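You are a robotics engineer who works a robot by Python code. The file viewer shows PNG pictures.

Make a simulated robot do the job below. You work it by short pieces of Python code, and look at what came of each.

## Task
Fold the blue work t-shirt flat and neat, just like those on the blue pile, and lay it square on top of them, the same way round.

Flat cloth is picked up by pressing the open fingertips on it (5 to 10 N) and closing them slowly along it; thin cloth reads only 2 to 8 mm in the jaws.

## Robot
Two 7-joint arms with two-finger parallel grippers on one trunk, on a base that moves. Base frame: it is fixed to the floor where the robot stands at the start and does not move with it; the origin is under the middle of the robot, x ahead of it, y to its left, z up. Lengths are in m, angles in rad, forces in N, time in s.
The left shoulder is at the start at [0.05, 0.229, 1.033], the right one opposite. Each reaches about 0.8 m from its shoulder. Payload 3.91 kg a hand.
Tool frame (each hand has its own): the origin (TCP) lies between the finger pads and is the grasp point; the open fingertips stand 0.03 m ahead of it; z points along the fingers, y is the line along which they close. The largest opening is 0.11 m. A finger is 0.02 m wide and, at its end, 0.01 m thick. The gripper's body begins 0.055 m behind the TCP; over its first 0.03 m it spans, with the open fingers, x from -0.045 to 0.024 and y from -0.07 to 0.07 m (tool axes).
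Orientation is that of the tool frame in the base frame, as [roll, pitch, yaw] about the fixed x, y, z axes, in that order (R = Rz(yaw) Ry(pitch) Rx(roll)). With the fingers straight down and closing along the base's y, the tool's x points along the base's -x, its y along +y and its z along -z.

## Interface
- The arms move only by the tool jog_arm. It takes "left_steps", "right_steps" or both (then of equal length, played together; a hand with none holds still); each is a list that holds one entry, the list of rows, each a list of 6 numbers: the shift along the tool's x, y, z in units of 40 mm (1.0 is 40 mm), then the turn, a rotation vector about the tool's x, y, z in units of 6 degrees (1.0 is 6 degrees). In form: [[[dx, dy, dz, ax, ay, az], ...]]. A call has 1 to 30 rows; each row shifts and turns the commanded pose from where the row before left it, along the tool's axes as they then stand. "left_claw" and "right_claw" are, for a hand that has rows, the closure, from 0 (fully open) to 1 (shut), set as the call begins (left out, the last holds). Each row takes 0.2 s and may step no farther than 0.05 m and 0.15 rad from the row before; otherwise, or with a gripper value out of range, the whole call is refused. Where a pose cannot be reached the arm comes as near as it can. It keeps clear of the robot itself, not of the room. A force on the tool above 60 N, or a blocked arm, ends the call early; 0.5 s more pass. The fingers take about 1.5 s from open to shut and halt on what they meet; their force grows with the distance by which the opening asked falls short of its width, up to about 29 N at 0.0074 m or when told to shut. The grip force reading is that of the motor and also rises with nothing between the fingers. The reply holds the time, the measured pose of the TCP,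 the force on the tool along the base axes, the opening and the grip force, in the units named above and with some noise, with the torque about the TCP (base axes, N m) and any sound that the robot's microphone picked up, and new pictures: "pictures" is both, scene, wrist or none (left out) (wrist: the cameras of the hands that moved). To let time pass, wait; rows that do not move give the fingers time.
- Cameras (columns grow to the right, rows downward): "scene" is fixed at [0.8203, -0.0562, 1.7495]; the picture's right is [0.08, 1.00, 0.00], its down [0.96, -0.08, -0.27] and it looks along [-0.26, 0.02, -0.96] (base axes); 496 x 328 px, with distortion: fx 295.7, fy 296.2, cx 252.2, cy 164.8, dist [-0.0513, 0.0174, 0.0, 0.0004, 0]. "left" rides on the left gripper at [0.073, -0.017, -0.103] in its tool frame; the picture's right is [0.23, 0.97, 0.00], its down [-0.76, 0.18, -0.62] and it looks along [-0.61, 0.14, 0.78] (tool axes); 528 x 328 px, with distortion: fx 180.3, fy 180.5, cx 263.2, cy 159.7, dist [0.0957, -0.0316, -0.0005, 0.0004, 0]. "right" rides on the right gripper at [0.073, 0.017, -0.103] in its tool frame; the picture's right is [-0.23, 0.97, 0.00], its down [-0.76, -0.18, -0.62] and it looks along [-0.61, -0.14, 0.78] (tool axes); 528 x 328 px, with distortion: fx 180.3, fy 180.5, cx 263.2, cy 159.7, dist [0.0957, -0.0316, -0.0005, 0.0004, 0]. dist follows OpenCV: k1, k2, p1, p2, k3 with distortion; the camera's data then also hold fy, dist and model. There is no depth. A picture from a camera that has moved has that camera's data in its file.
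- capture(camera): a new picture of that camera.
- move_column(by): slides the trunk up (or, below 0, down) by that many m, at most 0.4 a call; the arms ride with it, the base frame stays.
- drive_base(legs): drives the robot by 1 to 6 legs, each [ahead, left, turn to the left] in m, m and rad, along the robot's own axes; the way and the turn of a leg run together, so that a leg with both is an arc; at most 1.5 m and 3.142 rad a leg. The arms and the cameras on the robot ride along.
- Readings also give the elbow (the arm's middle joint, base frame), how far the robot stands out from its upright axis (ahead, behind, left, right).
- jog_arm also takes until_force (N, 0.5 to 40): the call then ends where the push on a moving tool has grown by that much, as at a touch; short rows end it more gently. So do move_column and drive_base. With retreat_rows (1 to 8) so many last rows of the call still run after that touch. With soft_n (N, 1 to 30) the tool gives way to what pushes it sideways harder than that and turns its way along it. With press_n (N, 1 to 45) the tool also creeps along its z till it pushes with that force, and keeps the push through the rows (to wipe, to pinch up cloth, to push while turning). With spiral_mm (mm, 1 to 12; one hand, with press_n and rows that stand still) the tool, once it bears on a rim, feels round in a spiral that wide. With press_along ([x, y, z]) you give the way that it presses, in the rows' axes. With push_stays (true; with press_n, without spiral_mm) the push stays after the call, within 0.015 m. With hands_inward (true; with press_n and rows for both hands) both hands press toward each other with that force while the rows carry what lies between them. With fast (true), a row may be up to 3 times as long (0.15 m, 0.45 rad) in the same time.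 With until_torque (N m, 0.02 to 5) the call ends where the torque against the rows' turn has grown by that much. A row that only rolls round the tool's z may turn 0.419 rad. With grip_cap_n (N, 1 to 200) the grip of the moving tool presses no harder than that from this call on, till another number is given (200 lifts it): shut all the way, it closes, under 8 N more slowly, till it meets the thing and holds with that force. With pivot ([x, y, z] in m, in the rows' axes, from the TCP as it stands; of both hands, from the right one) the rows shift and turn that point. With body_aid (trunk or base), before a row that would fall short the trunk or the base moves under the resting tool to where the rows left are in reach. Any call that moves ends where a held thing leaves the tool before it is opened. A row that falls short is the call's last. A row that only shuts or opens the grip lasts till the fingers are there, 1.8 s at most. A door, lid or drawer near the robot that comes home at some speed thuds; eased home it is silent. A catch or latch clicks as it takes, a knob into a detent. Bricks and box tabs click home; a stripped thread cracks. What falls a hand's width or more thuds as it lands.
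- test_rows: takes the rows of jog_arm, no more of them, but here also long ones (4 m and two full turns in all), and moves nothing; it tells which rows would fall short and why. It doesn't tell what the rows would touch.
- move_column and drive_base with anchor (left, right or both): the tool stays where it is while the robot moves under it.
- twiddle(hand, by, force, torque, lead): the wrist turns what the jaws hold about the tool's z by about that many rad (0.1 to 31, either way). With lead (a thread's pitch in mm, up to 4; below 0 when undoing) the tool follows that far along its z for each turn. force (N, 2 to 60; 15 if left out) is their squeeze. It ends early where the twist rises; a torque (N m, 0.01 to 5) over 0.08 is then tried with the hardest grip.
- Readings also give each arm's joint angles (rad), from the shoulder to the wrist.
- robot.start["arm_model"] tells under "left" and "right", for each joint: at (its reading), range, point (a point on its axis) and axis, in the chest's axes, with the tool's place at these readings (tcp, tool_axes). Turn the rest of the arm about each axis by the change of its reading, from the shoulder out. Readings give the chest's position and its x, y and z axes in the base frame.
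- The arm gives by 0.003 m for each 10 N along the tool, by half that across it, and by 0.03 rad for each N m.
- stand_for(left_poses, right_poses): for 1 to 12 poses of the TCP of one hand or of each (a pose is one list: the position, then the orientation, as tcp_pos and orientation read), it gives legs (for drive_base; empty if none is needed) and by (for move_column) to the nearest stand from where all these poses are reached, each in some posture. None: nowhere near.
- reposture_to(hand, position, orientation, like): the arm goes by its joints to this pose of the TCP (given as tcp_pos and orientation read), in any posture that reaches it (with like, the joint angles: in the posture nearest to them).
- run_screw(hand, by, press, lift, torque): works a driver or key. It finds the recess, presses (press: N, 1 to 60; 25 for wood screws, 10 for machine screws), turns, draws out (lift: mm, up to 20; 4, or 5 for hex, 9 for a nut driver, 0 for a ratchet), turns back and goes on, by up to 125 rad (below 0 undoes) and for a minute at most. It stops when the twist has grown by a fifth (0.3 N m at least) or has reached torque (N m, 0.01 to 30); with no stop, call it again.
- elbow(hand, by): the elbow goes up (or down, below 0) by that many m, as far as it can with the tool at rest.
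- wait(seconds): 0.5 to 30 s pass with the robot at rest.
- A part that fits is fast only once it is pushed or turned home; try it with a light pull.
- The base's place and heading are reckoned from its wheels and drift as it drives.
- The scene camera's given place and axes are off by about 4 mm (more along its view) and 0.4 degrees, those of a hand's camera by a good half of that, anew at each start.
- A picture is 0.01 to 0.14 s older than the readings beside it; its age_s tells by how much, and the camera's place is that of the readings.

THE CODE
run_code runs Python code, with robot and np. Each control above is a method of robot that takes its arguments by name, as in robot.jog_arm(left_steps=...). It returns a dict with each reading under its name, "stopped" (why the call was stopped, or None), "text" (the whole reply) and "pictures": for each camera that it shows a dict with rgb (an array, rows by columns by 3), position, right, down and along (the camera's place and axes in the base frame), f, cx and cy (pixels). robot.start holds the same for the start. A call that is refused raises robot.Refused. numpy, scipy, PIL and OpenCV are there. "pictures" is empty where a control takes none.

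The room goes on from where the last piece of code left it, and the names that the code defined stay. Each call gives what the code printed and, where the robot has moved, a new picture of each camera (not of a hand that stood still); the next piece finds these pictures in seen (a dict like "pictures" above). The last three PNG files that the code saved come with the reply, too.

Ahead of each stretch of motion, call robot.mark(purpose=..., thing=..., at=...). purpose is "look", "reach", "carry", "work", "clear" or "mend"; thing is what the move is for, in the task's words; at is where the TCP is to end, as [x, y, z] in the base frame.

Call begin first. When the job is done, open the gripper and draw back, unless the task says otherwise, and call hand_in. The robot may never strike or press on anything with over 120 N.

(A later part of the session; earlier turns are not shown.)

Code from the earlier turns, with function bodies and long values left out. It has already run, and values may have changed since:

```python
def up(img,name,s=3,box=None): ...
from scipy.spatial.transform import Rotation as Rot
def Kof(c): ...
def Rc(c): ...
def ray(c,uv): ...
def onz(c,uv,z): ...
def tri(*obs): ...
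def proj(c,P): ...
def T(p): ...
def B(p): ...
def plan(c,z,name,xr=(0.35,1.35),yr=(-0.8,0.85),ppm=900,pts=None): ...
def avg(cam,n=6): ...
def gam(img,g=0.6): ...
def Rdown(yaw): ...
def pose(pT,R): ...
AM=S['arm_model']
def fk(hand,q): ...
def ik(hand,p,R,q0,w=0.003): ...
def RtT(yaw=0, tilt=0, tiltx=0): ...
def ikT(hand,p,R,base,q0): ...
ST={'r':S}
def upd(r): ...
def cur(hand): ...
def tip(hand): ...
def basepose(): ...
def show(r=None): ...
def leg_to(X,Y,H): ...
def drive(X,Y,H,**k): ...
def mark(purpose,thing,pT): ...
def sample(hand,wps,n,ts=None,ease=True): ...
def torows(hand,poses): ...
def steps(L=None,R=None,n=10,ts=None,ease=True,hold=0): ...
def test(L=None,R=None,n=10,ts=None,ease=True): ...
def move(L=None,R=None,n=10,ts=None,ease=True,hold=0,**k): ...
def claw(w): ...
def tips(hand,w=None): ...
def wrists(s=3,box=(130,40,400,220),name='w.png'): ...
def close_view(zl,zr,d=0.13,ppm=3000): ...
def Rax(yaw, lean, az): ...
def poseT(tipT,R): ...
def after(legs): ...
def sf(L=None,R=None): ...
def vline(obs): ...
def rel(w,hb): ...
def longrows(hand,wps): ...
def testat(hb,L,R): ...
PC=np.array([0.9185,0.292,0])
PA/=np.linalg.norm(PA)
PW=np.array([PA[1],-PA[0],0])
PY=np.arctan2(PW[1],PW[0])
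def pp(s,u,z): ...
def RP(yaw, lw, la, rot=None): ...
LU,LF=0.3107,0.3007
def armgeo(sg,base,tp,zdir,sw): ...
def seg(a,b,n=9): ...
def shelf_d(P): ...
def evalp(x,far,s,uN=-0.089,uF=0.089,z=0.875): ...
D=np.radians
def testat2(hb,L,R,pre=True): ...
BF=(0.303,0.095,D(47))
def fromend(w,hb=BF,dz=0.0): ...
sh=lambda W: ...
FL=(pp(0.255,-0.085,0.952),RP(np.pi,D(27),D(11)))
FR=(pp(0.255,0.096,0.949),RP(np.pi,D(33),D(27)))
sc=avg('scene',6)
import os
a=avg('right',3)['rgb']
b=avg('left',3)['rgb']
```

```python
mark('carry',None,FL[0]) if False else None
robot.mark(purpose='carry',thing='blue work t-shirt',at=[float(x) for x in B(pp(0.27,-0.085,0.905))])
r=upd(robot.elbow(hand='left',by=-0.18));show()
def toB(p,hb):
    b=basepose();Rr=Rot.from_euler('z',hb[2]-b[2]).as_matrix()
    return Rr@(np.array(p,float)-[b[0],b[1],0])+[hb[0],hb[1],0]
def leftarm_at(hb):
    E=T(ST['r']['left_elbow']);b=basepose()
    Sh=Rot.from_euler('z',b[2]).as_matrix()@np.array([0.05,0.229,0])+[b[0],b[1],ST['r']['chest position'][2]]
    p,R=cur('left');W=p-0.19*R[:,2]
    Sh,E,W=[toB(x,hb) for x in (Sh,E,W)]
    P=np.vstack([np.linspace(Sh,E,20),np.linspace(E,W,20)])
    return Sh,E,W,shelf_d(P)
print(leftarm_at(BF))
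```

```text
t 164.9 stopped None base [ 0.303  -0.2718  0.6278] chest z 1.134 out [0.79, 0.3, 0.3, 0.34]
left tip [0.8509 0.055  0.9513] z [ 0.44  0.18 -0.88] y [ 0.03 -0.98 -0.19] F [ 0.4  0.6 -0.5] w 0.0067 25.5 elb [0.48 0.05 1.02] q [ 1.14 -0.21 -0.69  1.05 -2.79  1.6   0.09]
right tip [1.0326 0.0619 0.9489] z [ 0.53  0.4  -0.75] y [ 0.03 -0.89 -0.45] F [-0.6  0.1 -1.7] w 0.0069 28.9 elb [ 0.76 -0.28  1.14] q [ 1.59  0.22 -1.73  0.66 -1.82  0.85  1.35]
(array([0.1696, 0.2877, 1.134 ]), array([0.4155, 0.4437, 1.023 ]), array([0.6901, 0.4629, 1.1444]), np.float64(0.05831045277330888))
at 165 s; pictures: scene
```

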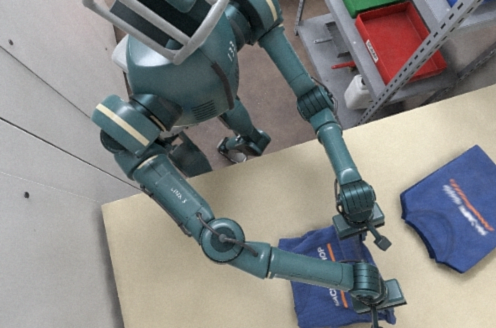

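```python
from scipy.optimize import minimize
def world(hand,q,hb):
    p,R,pts=fk(hand,q);Rb=Rot.from_euler('z',hb[2]).as_matrix();o=np.array([hb[0],hb[1],hb[3]])
    return Rb@(p+0.03*R[:,2])+o,Rb@R,[Rb@x+o for x in pts]
b=basepose();hb0=(b[0],b[1],b[2],1.134)
qL=np.array(ST['r']['left_joint angles']);qR=np.array(ST['r']['right_joint angles'])
for h,q in (('left',qL),('right',qR)):
    t,R,pts=world(h,q,hb0);print(h,t,tip(h),R[:,2],cur(h)[1][:,2]);print(np.array(pts),T(ST['r'][h+'_elbow']))
RNG=np.array(AM['left']['range'])
def armpts(pts):
    return np.vstack([np.linspace(pts[1],pts[3],25),np.linspace(pts[3],pts[5],25)])
def angles(R):
    # returns lw, la (deg) and yaw of closing line relative to pile axis
    z=R[:,2];y=R[:,1]
    lw=np.degrees(np.arcsin(z@PW));la=np.degrees(np.arctan2(z@PA,-z[2]))
    x=R[:,0]
    yaw=np.degrees(np.arcsin(y@PW))
    return lw,la,yaw
print(angles(cur('left')[1]),angles(FL[1]),angles(FR[1]))
def solve(s=0.275,zt=0.878,maxlwL=35,maxlwR=38,maxlaR=32,minlaL=-15,maxyaw=6,hmin=35,seed=0):
    tl=pp(s,-0.085,zt);tr=pp(s,0.096,zt)
    x0=np.r_[0.303,0.07,D(47),1.064,qL,qR,0.06]
    def un(x): return x[:4],x[4:11],x[11:18],x[18]
    def eq(x):
        hb,a,b_,c=un(x);return np.r_[world('left',a,hb)[0]-tl,world('right',b_,hb)[0]-tr]*10
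    def ineq(x):
        hb,a,b_,c=un(x);t,R,p=world('left',a,hb);t2,R2,p2=world('right',b_,hb)
        A=angles(R);A2=angles(R2);P=armpts(p)
        d=np.hypot(np.maximum(P[:,0]-0.38,0),np.maximum(0.49-P[:,1],0))
        return np.r_[(d-c)*10,(maxlwL-A[0])/30,(A[1]-minlaL)/30,(30-A[1])/30,(maxyaw-A[2])/30,(maxyaw+A[2])/30,(maxlwR-A2[0])/30,(maxlaR-A2[1])/30,(maxyaw-A2[2])/30,(maxyaw+A2[2])/30,(p[3][2]-0.93)*10]
    bd=[(0.2,0.304),(-0.1,0.3),(D(hmin),D(90)),(0.95,1.18)]+[(lo+0.08,hi-0.08) for lo,hi in RNG]*2+[(0,0.3)]
    bd[4+3]=(0.45,2.4);bd[11+3]=(0.42,2.4)
    o=minimize(lambda x:-x[18]*10+0.002*np.sum((x[11:18]-qR)**2),x0,method='SLSQP',bounds=bd,constraints=[{'type':'eq','fun':eq},{'type':'ineq','fun':ineq}],options={'maxiter':300})
    hb,a,b_,c=un(o.x);t,R,p=world('left',a,hb);t2,R2,p2=world('right',b_,hb)
    print(o.success,'base',hb[:2],np.degrees(hb[2]).round(1),hb[3].round(3),'clear',round(c,3),'L',np.round(angles(R),1),'R',np.round(angles(R2),1),'elb',p[3],'\n qL',a.round(2),'qR',b_.round(2))
    return o.x
x=solve()
x=solve(minlaL=0)
x=solve(minlaL=-25)
x=solve(maxlwL=45,maxlwR=45,maxlaR=40)
```

```text
left [0.8513 0.048  0.9509] [0.8509 0.055  0.9513] [ 0.4456  0.1776 -0.8775] [ 0.4435  0.1813 -0.8777]
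[[ 0.2468 -0.1093  1.134 ]
 [ 0.209  -0.0571  1.134 ]
 [ 0.2872 -0.0242  1.0962]
 [ 0.4805  0.045   1.0228]
 [ 0.5741  0.0403  1.0516]
 [ 0.7534  0.0089  1.1439]
 [ 0.7778  0.0186  1.0956]] [0.4801 0.0489 1.023 ]
right [1.0327 0.0544 0.9493] [1.0326 0.0619 0.9489] [ 0.5363  0.3941 -0.7464] [ 0.5334  0.3962 -0.7473]
[[ 0.4402 -0.3757  1.134 ]
 [ 0.478  -0.4278  1.134 ]
 [ 0.5632 -0.3905  1.1355]
 [ 0.7541 -0.2854  1.1358]
 [ 0.8174 -0.2108  1.1304]
 [ 0.9148 -0.0324  1.1134]
 [ 0.9443 -0.0107  1.0724]] [ 0.7568 -0.279   1.1359]
(np.float64(28.2253838827621), np.float64(4.999529853212978), np.float64(-10.9545548162225)) (np.float64(27.0), np.float64(11.0), np.float64(-8.272608362310349e-15)) (np.float64(33.0), np.float64(27.0), np.float64(-7.569139832497395e-15))
True base [0.304  0.0243] 58.4 1.078 clear 0.122 L [35.  30.  -0.5] R [38.  32.   4.4] elb [0.3782 0.3646 1.0024] 
 qL [ 1.27 -0.32 -1.02  0.68 -2.78  1.13 -0.02] qR [ 1.52  0.2  -1.74  0.42 -1.9   0.71  1.35]
True base [0.304  0.0243] 58.4 1.078 clear 0.122 L [35.  30.  -0.5] R [38.  32.   4.4] elb [0.3782 0.3646 1.0024] 
 qL [ 1.27 -0.32 -1.02  0.68 -2.78  1.13 -0.02] qR [ 1.52  0.2  -1.74  0.42 -1.9   0.71  1.35]
True base [0.304  0.0243] 58.4 1.078 clear 0.122 L [35.  30.  -0.5] R [38.  32.   4.4] elb [0.3782 0.3646 1.0024] 
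 qL [ 1.27 -0.32 -1.02  0.68 -2.78  1.13 -0.02] qR [ 1.52  0.2  -1.74  0.42 -1.9   0.71  1.35]
True base [0.304  0.0069] 57.1 0.95 clear 0.146 L [40.2 30.   2.4] R [45. 40.  6.] elb [0.373  0.3341 1.0754] 
 qL [ 2.07 -0.32 -2.49  0.78 -1.05  0.64  0.16] qR [ 1.69  0.15 -1.77  0.42 -1.94  0.75  1.44]
at 165 s; pictures: none, as the robot has not moved
```

```python
def corner_z(t,R):
    return min((t-0.085*R[:,2]+x*R[:,0]+y*R[:,1])[2] for x in (-0.045,0.024) for y in (-0.07,0.07))
def solve2(zt=0.885,clear=0.105,maxyaw=10,zc=0.882,q4min=0.35,x0=None,hmax=90,s_fix=None):
    if x0 is None: x0=np.r_[0.303,0.05,D(55),1.064,qL,qR,0.27]
    def un(x): return x[:4],x[4:11],x[11:18],x[18]
    def eq(x):
        hb,a,b_,s=un(x);return np.r_[world('left',a,hb)[0]-pp(s,-0.085,zt),world('right',b_,hb)[0]-pp(s,0.096,zt)]*10
    def ineq(x):
        hb,a,b_,s=un(x);t,R,p=world('left',a,hb);t2,R2,p2=world('right',b_,hb)
        A=angles(R);A2=angles(R2);P=armpts(p)
        d=np.hypot(np.maximum(P[:,0]-0.38,0),np.maximum(0.49-P[:,1],0))
        return np.r_[(d-clear)*10,(corner_z(t,R)-zc)*20,(corner_z(t2,R2)-zc)*20,(maxyaw-A[2])/30,(maxyaw+A[2])/30,(maxyaw-A2[2])/30,(maxyaw+A2[2])/30,(p[3][2]-0.93)*10,(A[0]-5)/30,(A2[0]-5)/30]
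    bd=[(0.2,0.304),(-0.1,0.3),(D(35),D(hmax)),(0.95,1.18)]+[(lo+0.08,hi-0.08) for lo,hi in RNG]*2+[(0,0.5)]
    bd[4+3]=(q4min,2.4);bd[11+3]=(q4min,2.4)
    o=minimize(lambda x:-x[18]*10+0.002*np.sum((x[11:18]-qR)**2),x0,method='SLSQP',bounds=bd,constraints=[{'type':'eq','fun':eq},{'type':'ineq','fun':ineq}],options={'maxiter':300})
    hb,a,b_,c=un(o.x);t,R,p=world('left',a,hb);t2,R2,p2=world('right',b_,hb)
    print(o.success,'base',hb[:2],np.degrees(hb[2]).round(1),hb[3].round(3),'smax',round(c,3),'L',np.round(angles(R),1),'R',np.round(angles(R2),1),'elb',p[3],'\n qL',a.round(2),'qR',b_.round(2))
    return o.x
x1=solve2()
x2=solve2(clear=0.12)
xu=np.r_[0.304,0.02,D(57),0.97,[2.07,-0.3,-2.45,0.78,-1.05,0.64,0.16],qR,0.27]
x3=solve2(x0=xu)
x4=solve2(x0=xu,clear=0.12)
x5=solve2(maxyaw=20)
lc=avg('left',3);rc=avg('right',3)
plan(lc,0.85,'pl.png',xr=(0.65,1.12),yr=(0.1,0.68),ppm=1500,pts=[(0.786,0.259),(1.051,0.325),(0.8505,0.232),(0.995,0.265),(0.709,0.562),(0.788,0.425),(0.971,0.474)]);
plan(rc,0.85,'pr.png',xr=(0.65,1.12),yr=(0.1,0.68),ppm=1500,pts=[(0.786,0.259),(1.051,0.325),(0.8505,0.232),(0.995,0.265),(0.709,0.562),(0.788,0.425),(0.971,0.474)]);
```

```text
True base [0.304  0.0305] 62.1 1.082 smax 0.312 L [41.5 32.  10. ] R [36.4 35.1 10. ] elb [0.3559 0.3735 1.0008] 
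 qL [ 1.25 -0.32 -1.01  0.66 -2.78  0.95  0.14] qR [ 1.51  0.22 -1.72  0.35 -1.84  0.67  1.19]
True base [0.304  0.0167] 61.6 1.081 smax 0.293 L [41.6 31.9 10. ] R [36.9 34.9 10. ] elb [0.3585 0.3594 1.0002] 
 qL [ 1.25 -0.32 -1.02  0.66 -2.78  0.95  0.16] qR [ 1.51  0.21 -1.72  0.35 -1.84  0.67  1.18]
True base [0.304  0.0592] 57.1 0.95 smax 0.315 L [39.6 33.2 10. ] R [40.  32.9 10. ] elb [0.3676 0.3775 1.0954] 
 qL [ 2.15 -0.32 -2.49  0.91 -1.16  0.64  0.46] qR [ 1.72  0.12 -1.71  0.35 -1.82  0.89  1.12]
True base [0.304  0.0459] 56.6 0.95 smax 0.296 L [39.8 33.  10. ] R [40.6 32.5 10. ] elb [0.3702 0.3632 1.0963] 
 qL [ 2.15 -0.32 -2.49  0.91 -1.16  0.64  0.48] qR [ 1.72  0.11 -1.72  0.35 -1.83  0.89  1.11]
True base [0.304  0.0276] 62.5 1.061 smax 0.322 L [41.6 36.8 20. ] R [43.7 36.2 20. ] elb [0.3555 0.3736 0.9927] 
 qL [ 1.3  -0.32 -1.07  0.64 -2.78  0.94  0.38] qR [ 1.54  0.17 -1.84  0.35 -1.98  0.67  1.16]
at 165 s; pictures: pl.png, pr.png
```

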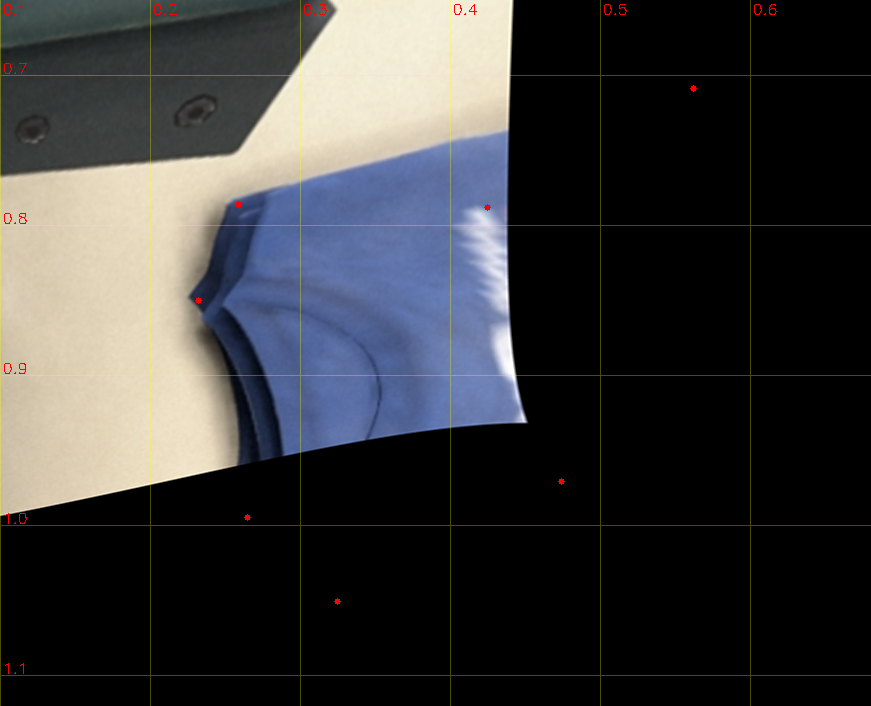

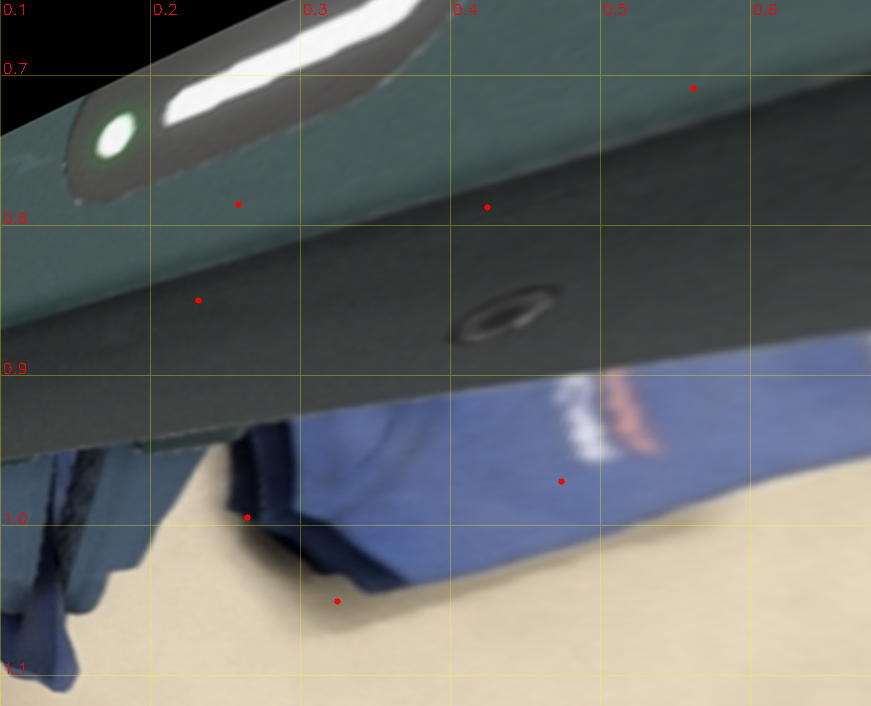

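```python
for c in (lc,rc,sc): print(T(c['position']))
up(gam(rc['rgb'],0.7),'a.png',10,(110,130,230,230))
up(gam(lc['rgb'],0.7),'b.png',6,(0,0,180,170))
up(gam(sc['rgb'],0.7),'c.png',8,(385,135,496,285))
```

```text
[0.8571 0.0437 1.1026]
[ 1.0238 -0.022   1.0758]
[ 0.787  -0.238   1.7495]
at 165 s; pictures: a.png, b.png, c.png
```

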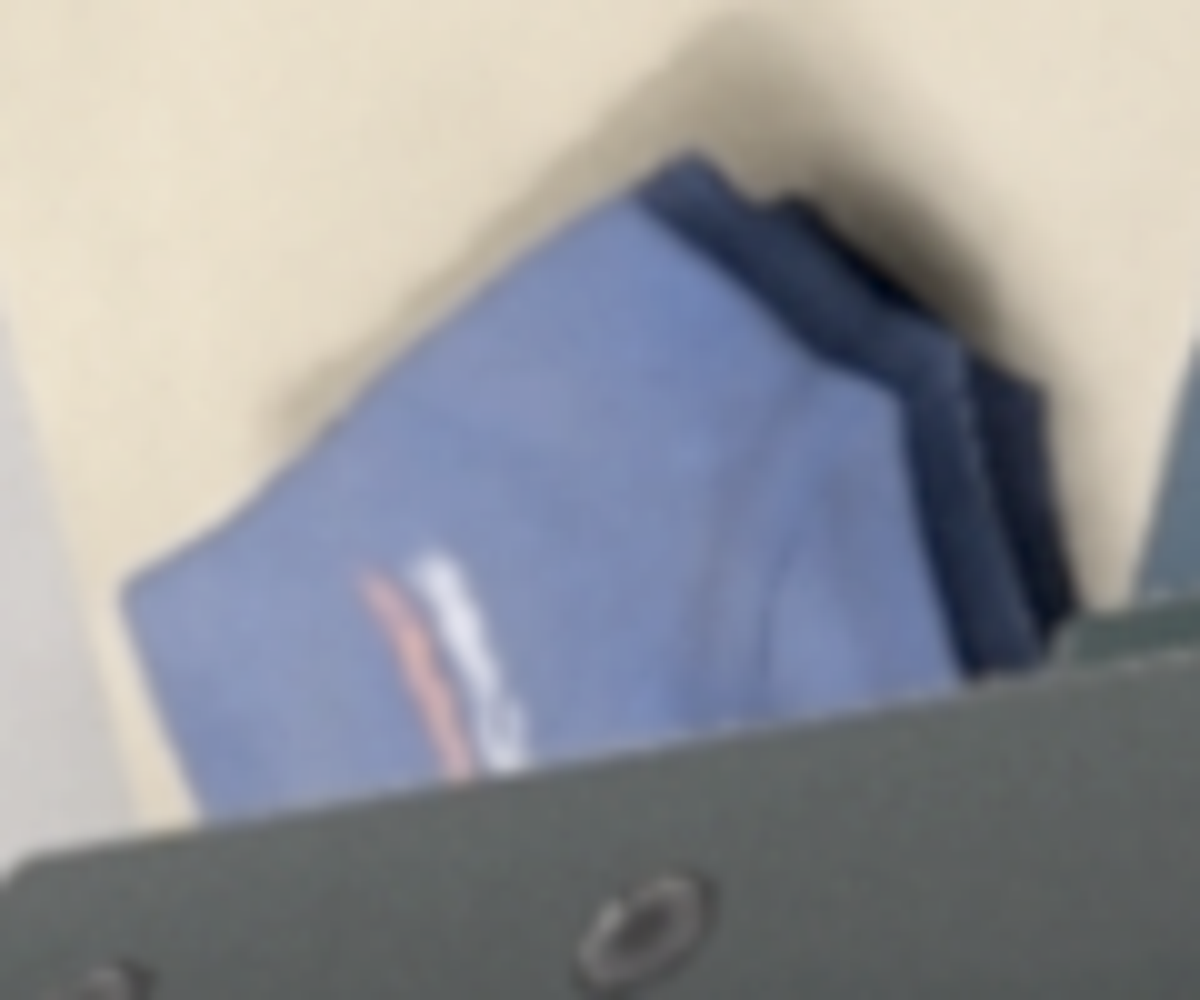

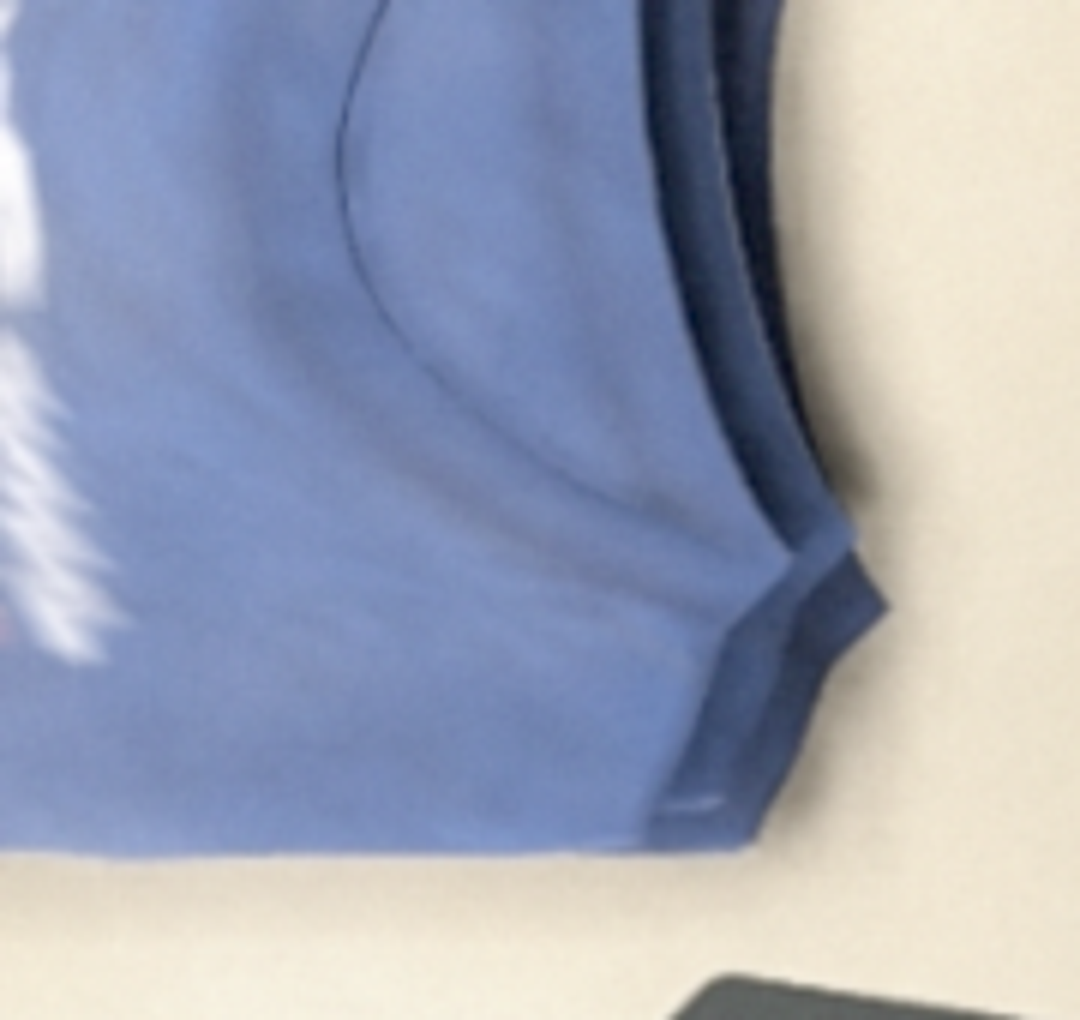

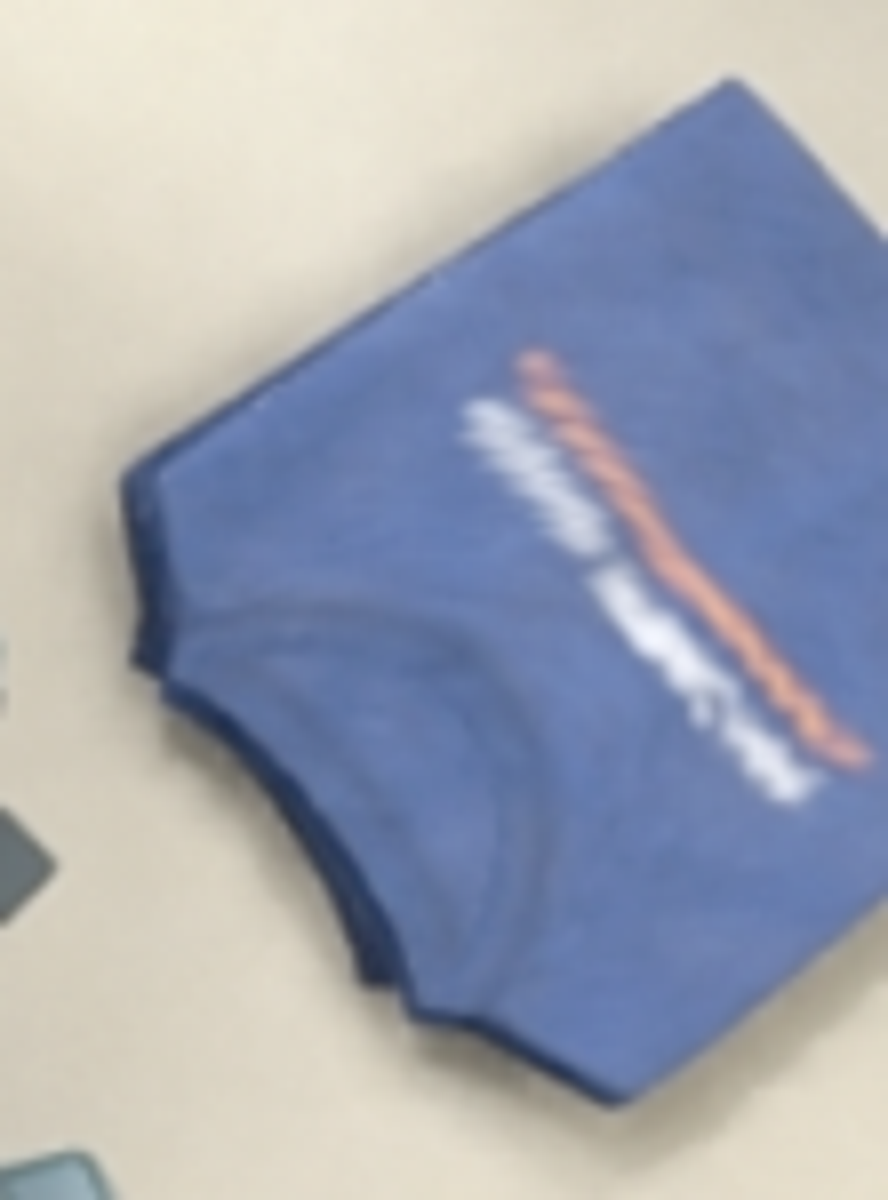

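```python
fa=lambda x,y:(110+x/10-0.5,130+y/10-0.5)
fb=lambda x,y:(x/6-0.5,y/6-0.5)
fc=lambda x,y:(385+x/8-0.5,135+y/8-0.5)
feat={
'neckN':((sc,fc(164,676)),(lc,fb(795,560))),
'shN':((sc,fc(157,480)),(lc,fb(640,848))),
'neckBottom':((sc,fc(490,930)),(lc,fb(345,130))),
'textN':((sc,fc(478,405)),(lc,fb(80,655))),
'neckF':((sc,fc(420,1005)),(rc,fa(895,392))),
'shF':((sc,fc(628,1097)),(rc,fa(633,200))),
'barF':((sc,fc(860,762)),(rc,fa(370,575))),
'textF':((sc,fc(802,795)),(rc,fa(432,562))),
'bbarN':((sc,(328.75-0.5,243.4-0.5)),(lc,(617/2-0.5,281/2-0.5))),
'bbarF':((sc,(346.2-0.5,307.5-0.5)),(rc,(765/2-0.5,243/2-0.5))),
}
for k,o in feat.items():
    p,e=tri(*o);print(k,T(p),e)
    print('    ',[ (z,np.round((T(onz(*o[1],z))-T(onz(*o[0],z)))[:2],3).tolist()) for z in (0.81,0.85,0.87,0.89)])
for z in (0.85,0.87,0.89): print(z,'foldF',T(onz(rc,fa(122,592),z)),'shF',T(onz(rc,fa(633,200),z)),'foldN',T(onz(sc,fc(733,76),z)),'shN',T(onz(sc,fc(157,480),z)))
# bottom-shirt neck tips
print(T(tri((sc,fc(130,660)),(lc,fb(888,606)))[0]),T(tri((sc,fc(362,982)),(rc,fa(1042,385)))[0]))
# table edges in hand frame vs scene
for h,c in (('left',lc),('right',rc)):
    print(h,'camera in scene picture',proj(sc,np.array([c['position']])))
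```

```text
neckN [0.8523 0.1969 0.9117] [0.0016, 0.0016]
     [(0.81, [-0.007, 0.031]), (0.85, [-0.003, 0.019]), (0.87, [-0.001, 0.013]), (0.89, [0.001, 0.008])]
shN [0.7883 0.239  0.8888] [0.0031, 0.0031]
     [(0.81, [-0.02, 0.035]), (0.85, [-0.008, 0.02]), (0.87, [-0.002, 0.012]), (0.89, [0.005, 0.005])]
neckBottom [0.9282 0.25   0.9388] [0.0318, 0.0318]
     [(0.81, [-0.062, 0.07]), (0.85, [-0.063, 0.046]), (0.87, [-0.064, 0.033]), (0.89, [-0.064, 0.021])]
textN [0.798  0.3736 0.8788] [0.0005, 0.0005]
     [(0.81, [-0.02, 0.052]), (0.85, [-0.009, 0.022]), (0.87, [-0.003, 0.006]), (0.89, [0.002, -0.009])]
neckF [0.9921 0.2558 0.8763] [0.003, 0.003]
     [(0.81, [-0.02, 0.06]), (0.85, [-0.005, 0.027]), (0.87, [0.003, 0.01]), (0.89, [0.01, -0.007])]
shF [1.0366 0.3028 0.8901] [0.0011, 0.0011]
     [(0.81, [-0.021, 0.088]), (0.85, [-0.011, 0.043]), (0.87, [-0.007, 0.021]), (0.89, [-0.002, -0.001])]
barF [0.9632 0.4447 0.8858] [0.0007, 0.0007]
     [(0.81, [-0.038, 0.128]), (0.85, [-0.017, 0.061]), (0.87, [-0.007, 0.028]), (0.89, [0.003, -0.006])]
textF [0.9664 0.4184 0.8848] [0.0, 0.0]
     [(0.81, [-0.038, 0.116]), (0.85, [-0.018, 0.054]), (0.87, [-0.008, 0.023]), (0.89, [0.003, -0.008])]
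bbarN [ 0.8497 -0.0089  0.8007] [0.0014, 0.0014]
     [(0.81, [-0.002, 0.005]), (0.85, [0.002, 0.021]), (0.87, [0.004, 0.029]), (0.89, [0.006, 0.038])]
bbarF [ 1.0294 -0.0231  0.822 ] [0.0102, 0.0102]
     [(0.81, [-0.015, 0.014]), (0.85, [-0.004, 0.022]), (0.87, [0.001, 0.026]), (0.89, [0.006, 0.03])]
0.85 foldF [0.9469 0.7002 0.85  ] shF [1.0381 0.3719 0.85  ] foldN [0.7082 0.5622 0.85  ] shN [0.786 0.258 0.85 ]
0.87 foldF [0.9538 0.6362 0.87  ] shF [1.0369 0.337  0.87  ] foldN [0.71   0.5444 0.87  ] shN [0.786 0.247 0.87 ]
0.89 foldF [0.9606 0.5723 0.89  ] shF [1.0356 0.3021 0.89  ] foldN [0.7117 0.5266 0.89  ] shN [0.7861 0.2359 0.89  ]
[0.8466 0.2084 0.8723] [0.9858 0.2583 0.842 ]
left camera in scene picture [[386.7728 236.1268]]
right camera in scene picture [[384.6458 323.701 ]]
at 165 s; pictures: none, as the robot has not moved
```

```python
ZP=0.875
pile={k:T(onz(sc,uv,ZP)) for k,uv in dict(shN=fc(157,480),shF=fc(628,1097),neckN=fc(164,676),neckF=fc(420,1005),foldN=fc(733,76),barN=fc(530,355),barF=fc(862,762)).items()}
for k,v in pile.items(): print(k,v)
aN=pile['foldN']-pile['shN'];w_=pile['shF']-pile['shN'];wb=pile['barF']-pile['barN'];wn=pile['neckF']-pile['neckN']
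print('angles',np.degrees(np.arctan2(-aN[0],aN[1])),[np.degrees(np.arctan2(v[1],v[0])) for v in (w_,wb,wn)],np.linalg.norm(aN),np.linalg.norm(w_))
fF=T(onz(rc,fa(122,592),ZP));sF=T(onz(rc,fa(633,200),ZP));v=fF-sF;print('far edge',np.degrees(np.arctan2(-v[0],v[1])),np.linalg.norm(v))
PY=D(14.3);PA=np.array([-np.sin(PY),np.cos(PY),0]);PW=np.array([np.cos(PY),np.sin(PY),0])
PCs=(pile['shN']+pile['shF'])/2*[1,1,0]
OFF=np.array([-0.002,0.011,0]);PC=PCs+OFF
su=lambda p,o=None:np.round([(p-(PCs if o is None else o))@PA,(p-(PCs if o is None else o))@PW],3)
print(PCs,{k:su(v).tolist() for k,v in pile.items()})
def solve3(h,s=0.31,zt=0.907,zc=0.905,maxyaw=8,q4min=0.42,x0=None,uL=-0.089,uR=0.092):
    if x0 is None: x0=np.r_[0.303,0.05,D(h),1.09,qL,qR,0.1]
    def un(x): return x[:4],x[4:11],x[11:18],x[18]
    def eq(x):
        hb,a,b_,c=un(x);return np.r_[world('left',a,hb)[0]-pp(s,uL,zt),world('right',b_,hb)[0]-pp(s,uR,zt)]*10
    def ineq(x):
        hb,a,b_,c=un(x);t,R,p=world('left',a,hb);t2,R2,p2=world('right',b_,hb)
        A=angles(R);A2=angles(R2);P=armpts(p)
        d=np.hypot(np.maximum(P[:,0]-0.38-OFF[0],0),np.maximum(0.49+OFF[1]-P[:,1],0))
        return np.r_[(d-c)*10,(corner_z(t,R)-zc)*20,(corner_z(t2,R2)-zc)*20,(maxyaw-A[2])/30,(maxyaw+A[2])/30,(maxyaw-A2[2])/30,(maxyaw+A2[2])/30,(p[3][2]-0.93)*10,(A[0]-5)/30,(A2[0]-5)/30]
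    bd=[(0.2,0.303),(-0.1,0.3),(D(h)-1e-4,D(h)),(0.95,1.18)]+[(lo+0.08,hi-0.08) for lo,hi in RNG]*2+[(0,0.5)]
    bd[4+3]=(q4min,2.4);bd[11+3]=(q4min,2.4)
    o=minimize(lambda x:-x[18]*10+0.002*np.sum((x[11:18]-qR)**2),x0,method='SLSQP',bounds=bd,constraints=[{'type':'eq','fun':eq},{'type':'ineq','fun':ineq}],options={'maxiter':300})
    hb,a,b_,c=un(o.x);t,R,p=world('left',a,hb);t2,R2,p2=world('right',b_,hb)
    print(o.success,'base',hb[:2],np.degrees(hb[2]).round(1),hb[3].round(3),'clear',round(c,3),'L',np.round(angles(R),1),'R',np.round(angles(R2),1),'elb',p[3],'\n qL',a.round(2),'qR',b_.round(2))
    return o.x
for h in (48,52,56,60,64): solve3(h)
print('elbow up')
for h in (48,52,56,60): solve3(h,x0=np.r_[0.303,0.03,D(h),0.97,[2.07,-0.3,-2.45,0.78,-1.05,0.64,0.16],qR,0.1])
```

```text
shN [0.786  0.2442 0.875 ]
shF [1.0422 0.3128 0.875 ]
neckN [0.8536 0.2153 0.875 ]
neckF [0.9896 0.2548 0.875 ]
foldN [0.7104 0.5399 0.875 ]
barN [0.7872 0.4054 0.875 ]
barF [0.9651 0.4536 0.875 ]
angles 14.346880852011456 [np.float64(14.996028382050985), np.float64(15.172416114356254), np.float64(16.166688415688792)] 0.30525730102038817 0.26521176494666143
far edge 15.521797583224494 0.3030379228984256
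[0.9141 0.2785 0.    ] {'shN': [-0.002, -0.133], 'shF': [0.002, 0.133], 'neckN': [-0.046, -0.074], 'neckF': [-0.042, 0.067], 'foldN': [0.304, -0.133], 'barN': [0.154, -0.092], 'barF': [0.157, 0.093]}
True base [0.303 0.085] 48.0 1.035 clear 0.112 L [ 9.6 28.5 -1.1] R [38.5 32.6  8. ] elb [0.4437 0.4091 1.0768] 
 qL [ 1.73 -0.32 -1.72  0.42 -1.84  1.52  0.09] qR [ 1.63  0.01 -1.71  0.42 -1.84  0.8   1.19]
True base [0.303  0.0663] 52.0 1.076 clear 0.11 L [18.1 46.8 -8. ] R [37.  33.6  8. ] elb [0.4204 0.3997 1.034 ] 
 qL [ 1.4  -0.32 -1.29  0.67 -2.78  1.53 -0.  ] qR [ 1.56  0.07 -1.71  0.42 -1.86  0.74  1.22]
True base [0.303  0.0481] 56.0 1.089 clear 0.115 L [24.4 42.6 -8. ] R [36.2 34.1  8. ] elb [0.3958 0.3879 1.0369] 
 qL [ 1.37 -0.32 -1.25  0.68 -2.78  1.36 -0.05] qR [ 1.54  0.14 -1.71  0.42 -1.86  0.72  1.23]
True base [0.303  0.0303] 60.0 1.098 clear 0.123 L [31.9 36.2 -8. ] R [35.6 34.5  8. ] elb [0.37   0.374  1.0333] 
 qL [ 1.31 -0.32 -1.13  0.68 -2.78  1.17 -0.14] qR [ 1.53  0.2  -1.71  0.42 -1.85  0.7   1.24]
True base [0.303  0.0114] 64.0 1.09 clear 0.126 L [39.5 31.8  8. ] R [35.3 34.7  8. ] elb [0.3477 0.3611 1.0395] 
 qL [ 1.37 -0.32 -1.24  0.61 -2.55  0.95  0.16] qR [ 1.54  0.26 -1.69  0.42 -1.86  0.72  1.24]
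elbow up
True base [0.303  0.0946] 48.0 0.95 clear 0.119 L [24.5 42.6 -8. ] R [41.2 30.7  8. ] elb [0.4034 0.3847 1.1242] 
 qL [ 2.27 -0.32 -2.49  1.01 -1.21  1.06  0.22] qR [ 1.77 -0.   -1.71  0.42 -1.82  0.94  1.15]
True base [0.303  0.0757] 52.0 0.95 clear 0.126 L [29.6 38.4 -8. ] R [40.1 31.4  8. ] elb [0.3843 0.3739 1.1212] 
 qL [ 2.26 -0.32 -2.49  0.98 -1.16  0.91  0.15] qR [ 1.77  0.06 -1.7   0.42 -1.81  0.94  1.15]
True base [0.303 0.057] 56.0 0.95 clear 0.13 L [35.5 34.6  8. ] R [39.2 32.1  8. ] elb [0.3656 0.3636 1.1154] 
 qL [ 2.23 -0.32 -2.49  0.95 -1.11  0.75  0.41] qR [ 1.77  0.12 -1.7   0.42 -1.81  0.94  1.16]
True base [0.303 0.036] 60.0 0.964 clear 0.128 L [40.  31.5  8. ] R [38.  32.9  8. ] elb [0.3521 0.3584 1.1054] 
 qL [ 2.13 -0.32 -2.43  0.86 -1.13  0.66  0.35] qR [ 1.74  0.19 -1.7   0.42 -1.81  0.92  1.17]
at 165 s; pictures: none, as the robot has not moved
```

```python
PY=D(14.8);PA=np.array([-np.sin(PY),np.cos(PY),0]);PW=np.array([np.cos(PY),np.sin(PY),0])
uL,uR=-0.090,0.091
def shd(P): return np.hypot(np.maximum(P[:,0]-0.38-OFF[0],0),np.maximum(0.49+OFF[1]-P[:,1],0)).min()
def q4of(Dd): return np.pi-np.arccos(np.clip((LU**2+LF**2-Dd**2)/(2*LU*LF),-1,1))
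def evalL(hb,s,z,lw,la):
    R=RP(np.pi,D(lw),D(la));t=pp(s,uL,z)
    Sh,E,W,Dd,j2=armgeo(1,hb,t,R[:,2],0.0)
    return shd(np.vstack([np.linspace(Sh,E,15),np.linspace(E,W,15)])),j2,q4of(Dd),corner_z(t,R)-z
def evalR(hb,s,z,lw,la):
    R=RP(np.pi,D(lw),D(la));t=pp(s,uR,z)
    Sh,E,W,Dd,j2=armgeo(-1,hb,t,R[:,2],0.0)
    return q4of(Dd),corner_z(t,R)-z
K=[(0.20,0.985),(0.28,0.905),(0.31,0.905)]
for cz in (1.134,1.08):
  for h in (52,54,56,58,60,62,64):
    # smallest base Y at which the right arm reaches the sweep end
    for Y in np.arange(-0.03,0.15,0.002):
        hb=(0.303,Y,D(h),cz)
        if evalR(hb,0.31,0.905,36,32)[0]>0.40: break
    out=[]
    for s,z in K:
        best=None
        for lw in (30,33,36,39):
            for la in range(-8,38,2):
                c,j2,q4,cr=evalL(hb,s,z,lw,la)
                if j2>-0.33 and q4>0.4 and (cr>-0.004 or z>0.95) and (best is None or c>best[0]): best=(round(c,3),lw,la,round(j2,2),round(q4,2))
        out.append(best)
    print(cz,h,round(Y,3),[tuple(float(v) for v in o) if o else None for o in out],np.round(evalR(hb,0.31,0.905,36,32),3))
```

```text
1.134 52 0.082 [(0.076, 30.0, 34.0, -0.33, 0.94), (0.035, 30.0, 36.0, -0.18, 0.94), (0.023, 30.0, 36.0, -0.13, 0.93)] [ 0.421 -0.001]
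1.134 54 0.072 [(0.079, 30.0, 28.0, -0.33, 0.88), (0.053, 30.0, 36.0, -0.23, 0.86), (0.042, 30.0, 36.0, -0.18, 0.85)] [ 0.414 -0.001]
1.134 56 0.062 [(0.083, 33.0, 28.0, -0.33, 0.89), (0.073, 30.0, 36.0, -0.28, 0.78), (0.063, 30.0, 36.0, -0.24, 0.76)] [ 0.406 -0.001]
1.134 58 0.054 [(0.086, 39.0, 34.0, -0.33, 0.97), (0.088, 30.0, 32.0, -0.32, 0.69), (0.083, 30.0, 36.0, -0.3, 0.66)] [ 0.424 -0.001]
1.134 60 0.044 [(0.095, 33.0, 6.0, -0.33, 0.7), (0.094, 33.0, 28.0, -0.32, 0.66), (0.094, 33.0, 36.0, -0.32, 0.63)] [ 0.414 -0.001]
1.134 62 0.034 [(0.103, 39.0, 14.0, -0.33, 0.8), (0.099, 36.0, 22.0, -0.33, 0.61), (0.098, 36.0, 30.0, -0.33, 0.58)] [ 0.402 -0.001]
1.134 64 0.026 [None, None, None] [ 0.417 -0.001]
1.08 52 0.076 [(0.083, 30.0, 34.0, -0.33, 0.9), (0.035, 30.0, 36.0, -0.17, 0.96), (0.024, 30.0, 36.0, -0.12, 0.95)] [ 0.413 -0.001]
1.08 54 0.066 [(0.084, 30.0, 26.0, -0.32, 0.84), (0.053, 30.0, 36.0, -0.21, 0.88), (0.043, 30.0, 36.0, -0.17, 0.87)] [ 0.405 -0.001]
1.08 56 0.058 [(0.087, 33.0, 26.0, -0.33, 0.86), (0.071, 30.0, 36.0, -0.27, 0.81), (0.061, 30.0, 36.0, -0.22, 0.78)] [ 0.424 -0.001]
1.08 58 0.048 [(0.095, 33.0, 16.0, -0.33, 0.76), (0.092, 30.0, 36.0, -0.33, 0.71), (0.083, 30.0, 36.0, -0.29, 0.68)] [ 0.415 -0.001]
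1.08 60 0.038 [(0.103, 36.0, 14.0, -0.33, 0.75), (0.101, 33.0, 34.0, -0.33, 0.69), (0.094, 33.0, 36.0, -0.3, 0.66)] [ 0.404 -0.001]
1.08 62 0.03 [(0.108, 39.0, 10.0, -0.33, 0.74), (0.104, 36.0, 28.0, -0.33, 0.66), (0.098, 36.0, 32.0, -0.32, 0.62)] [ 0.42  -0.001]
1.08 64 0.02 [None, None, None] [ 0.407 -0.001]
at 165 s; pictures: none, as the robot has not moved
```

```python
BF=(0.303,0.039,D(61))
tl,tr=tip('left'),tip('right');g=np.arctan2((tr-tl)[1],(tr-tl)[0]);print(np.degrees(g),np.linalg.norm(tr-tl))
dth=PY-g;hI=BF[2]-dth
v=Rot.from_euler('z',-dth).as_matrix()@(pp(0.20,0.0005,0)-[BF[0],BF[1],0]);cI=(tl+tr)/2
BI=(cI[0]-v[0],cI[1]-v[1],hI);print('BI',BI[0],BI[1],np.degrees(hI))
K0L=(pp(0.20,uL,0.985),RP(np.pi,D(36),D(10)));K0R=(pp(0.20,uR,0.985),RP(np.pi,D(34),D(26)))
K1L=(pp(0.28,uL,0.907),RP(np.pi,D(35),D(25)));K1R=(pp(0.28,uR,0.907),RP(np.pi,D(36),D(28)))
K2L=(pp(0.31,uL,0.907),RP(np.pi,D(35),D(32)));K2R=(pp(0.31,uR,0.907),RP(np.pi,D(36),D(32)))
hb=(*BF,1.134)
for k in ((0.2,0.985,36,10),(0.28,0.907,35,25),(0.31,0.907,35,32)): print(np.round(evalL(hb,*k),3))
for k in ((0.2,0.985,34,26),(0.28,0.907,36,28),(0.31,0.907,36,32)): print(np.round(evalR(hb,*k),3))
S1L=(np.r_[tl[:2],0.985],RP(np.pi,D(36),D(10),g));S1R=(np.r_[tr[:2],0.985],RP(np.pi,D(34),D(26),g))
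test([S1L],[S1R],n=6)
print(testat(BF,[K0L,K1L,K2L],[K0R,K1R,K2R]))
print(leg_to(*BI))
```

```text
2.1687251875641627 0.18185926810706118
BI 0.29968977803247265 -0.2526605406400319 48.36872518756416
[ 0.098 -0.326  0.757  0.03 ]
[ 0.095 -0.314  0.655  0.01 ]
[ 0.093 -0.31   0.622  0.   ]
[1.014 0.01 ]
[0.599 0.004]
[ 0.412 -0.001]
every row is in reach
every row is in reach
[0.010411336303020994, 0.016501617129529664, 0.21641727029084024]
at 165 s; pictures: scene
```

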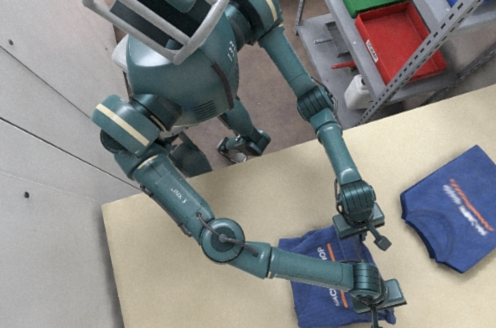

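```python
mark('carry','blue work t-shirt',pp(0.28,uL,0.93))
move([S1L],[S1R],n=5);show()
r=drive(*BI,anchor='both');show();print([l for l in r['text'].split('\n') if not l.startswith(('left_','right_','chest'))])
print(leftarm_at(BF))
up(gam(avg('left',3)['rgb'],0.7),'wl1.png',2)
```

```text
t 166.4 stopped None base [ 0.303  -0.2718  0.6278] chest z 1.1346 out [0.79, 0.3, 0.3, 0.34]
left tip [0.851  0.0547 0.9849] z [ 0.58  0.17 -0.8 ] y [ 0.04 -0.98 -0.18] F [ 0.5  0.4 -0.4] w 0.0067 25.5 elb [0.46 0.08 1.02] q [ 1.16 -0.08 -0.79  1.24 -2.67  1.53  0.2 ]
right tip [1.033  0.0613 0.9853] z [ 0.54  0.39 -0.74] y [ 0.04 -0.9  -0.44] F [-0.8  0.3 -1.7] w 0.0069 29.2 elb [ 0.76 -0.28  1.15] q [ 1.64  0.22 -1.72  0.68 -1.81  0.91  1.33]
t 169.3 stopped None base [ 0.3011 -0.249   0.8528] chest z 1.1346 out [0.73, 0.3, 0.3, 0.48]
left tip [0.85   0.0557 0.9849] z [ 0.58  0.17 -0.8 ] y [ 0.04 -0.98 -0.17] F [ 0.4  0.2 -0.6] w 0.0067 25.6 elb [0.44 0.06 1.06] q [ 1.27 -0.39 -0.88  0.89 -2.62  1.36  0.14]
right tip [1.0318 0.0633 0.9848] z [ 0.54  0.39 -0.74] y [ 0.04 -0.9  -0.44] F [-0.9 -0.1 -1.6] w 0.0069 28.8 elb [ 0.81 -0.3   1.17] q [ 1.73  0.72 -1.81  1.18 -1.94  0.95  1.58]
['clock: 169.3', 'trunk travel left (down, up): [-0.355, 0.148]', 'robot x, y, heading: [0.3491, -0.1755, 1.078]', 'stands out: [0.73, 0.3, 0.3, 0.48]']
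(array([0.127 , 0.1938, 1.1346]), array([0.3754, 0.3656, 1.0632]), array([0.6588, 0.3901, 1.1607]), np.float64(0.12357673790961346))
at 169 s; pictures: scene, right, left, wl1.png
```

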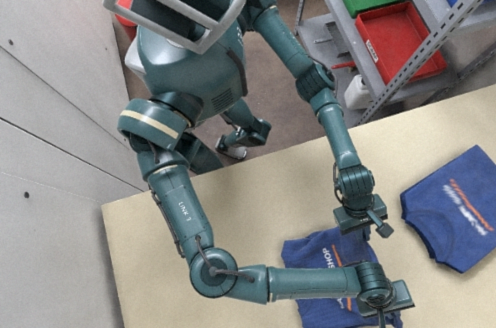

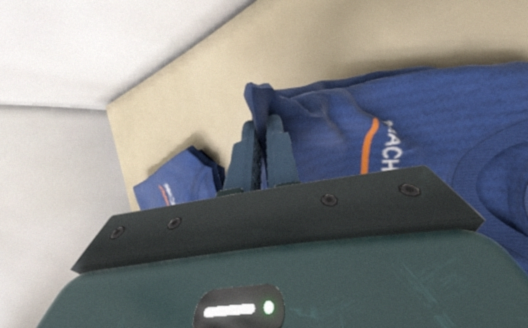

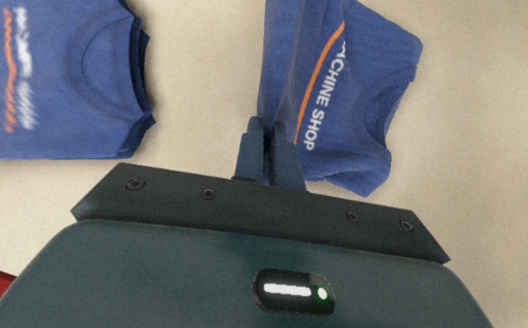

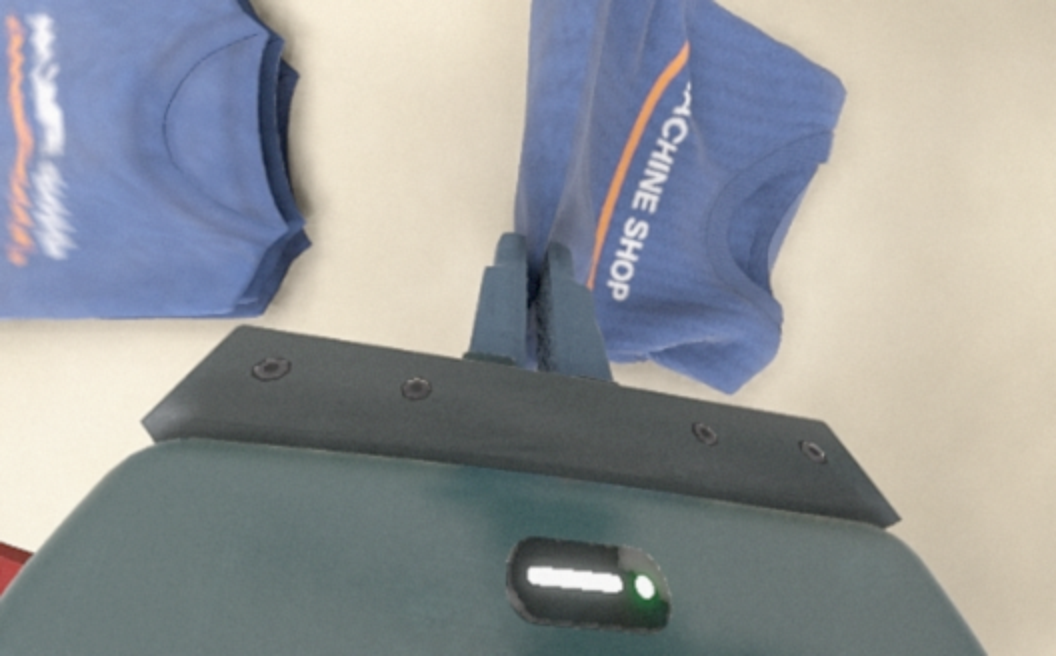

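```python
r=drive(0.301,-0.105,D(55.5));show();print([l for l in r['text'].split('\n') if not l.startswith(('left_','right_','chest'))])
print(su(tip('left'),PC),su(tip('right'),PC))
lc=avg('left',3);rc=avg('right',3);sc=avg('scene',4)
up(gam(lc['rgb'],0.7),'wl1.png',2);up(gam(rc['rgb'],0.7),'wr1.png',2);up(gam(sc['rgb'],0.8),'s2.png',5,(270,110,496,328))
```

```text
t 171.7 stopped None base [ 0.3038 -0.1054  0.9778] chest z 1.1345 out [0.73, 0.3, 0.3, 0.48]
left tip [0.8107 0.2632 0.9849] z [ 0.56  0.23 -0.8 ] y [ 0.16 -0.97 -0.17] F [ 0.1  0.4 -0.6] w 0.0067 24.8 elb [0.4  0.23 1.08] q [ 1.34 -0.35 -1.02  0.89 -2.47  1.31  0.21]
right tip [0.9897 0.2927 0.9847] z [ 0.49  0.45 -0.74] y [ 0.14 -0.89 -0.44] F [-0.6  0.5 -1.3] w 0.0069 28.5 elb [ 0.81 -0.1   1.17] q [ 1.73  0.72 -1.81  1.18 -1.94  0.95  1.59]
['clock: 171.7', 'trunk travel left (down, up): [-0.355, 0.148]', 'robot x, y, heading: [0.3197, -0.0349, 1.203]', 'stands out: [0.73, 0.3, 0.3, 0.48]']
[ 0.    -0.105] [-0.017  0.076]
at 172 s; pictures: scene, right, left, wl1.png, wr1.png, s2.png
```

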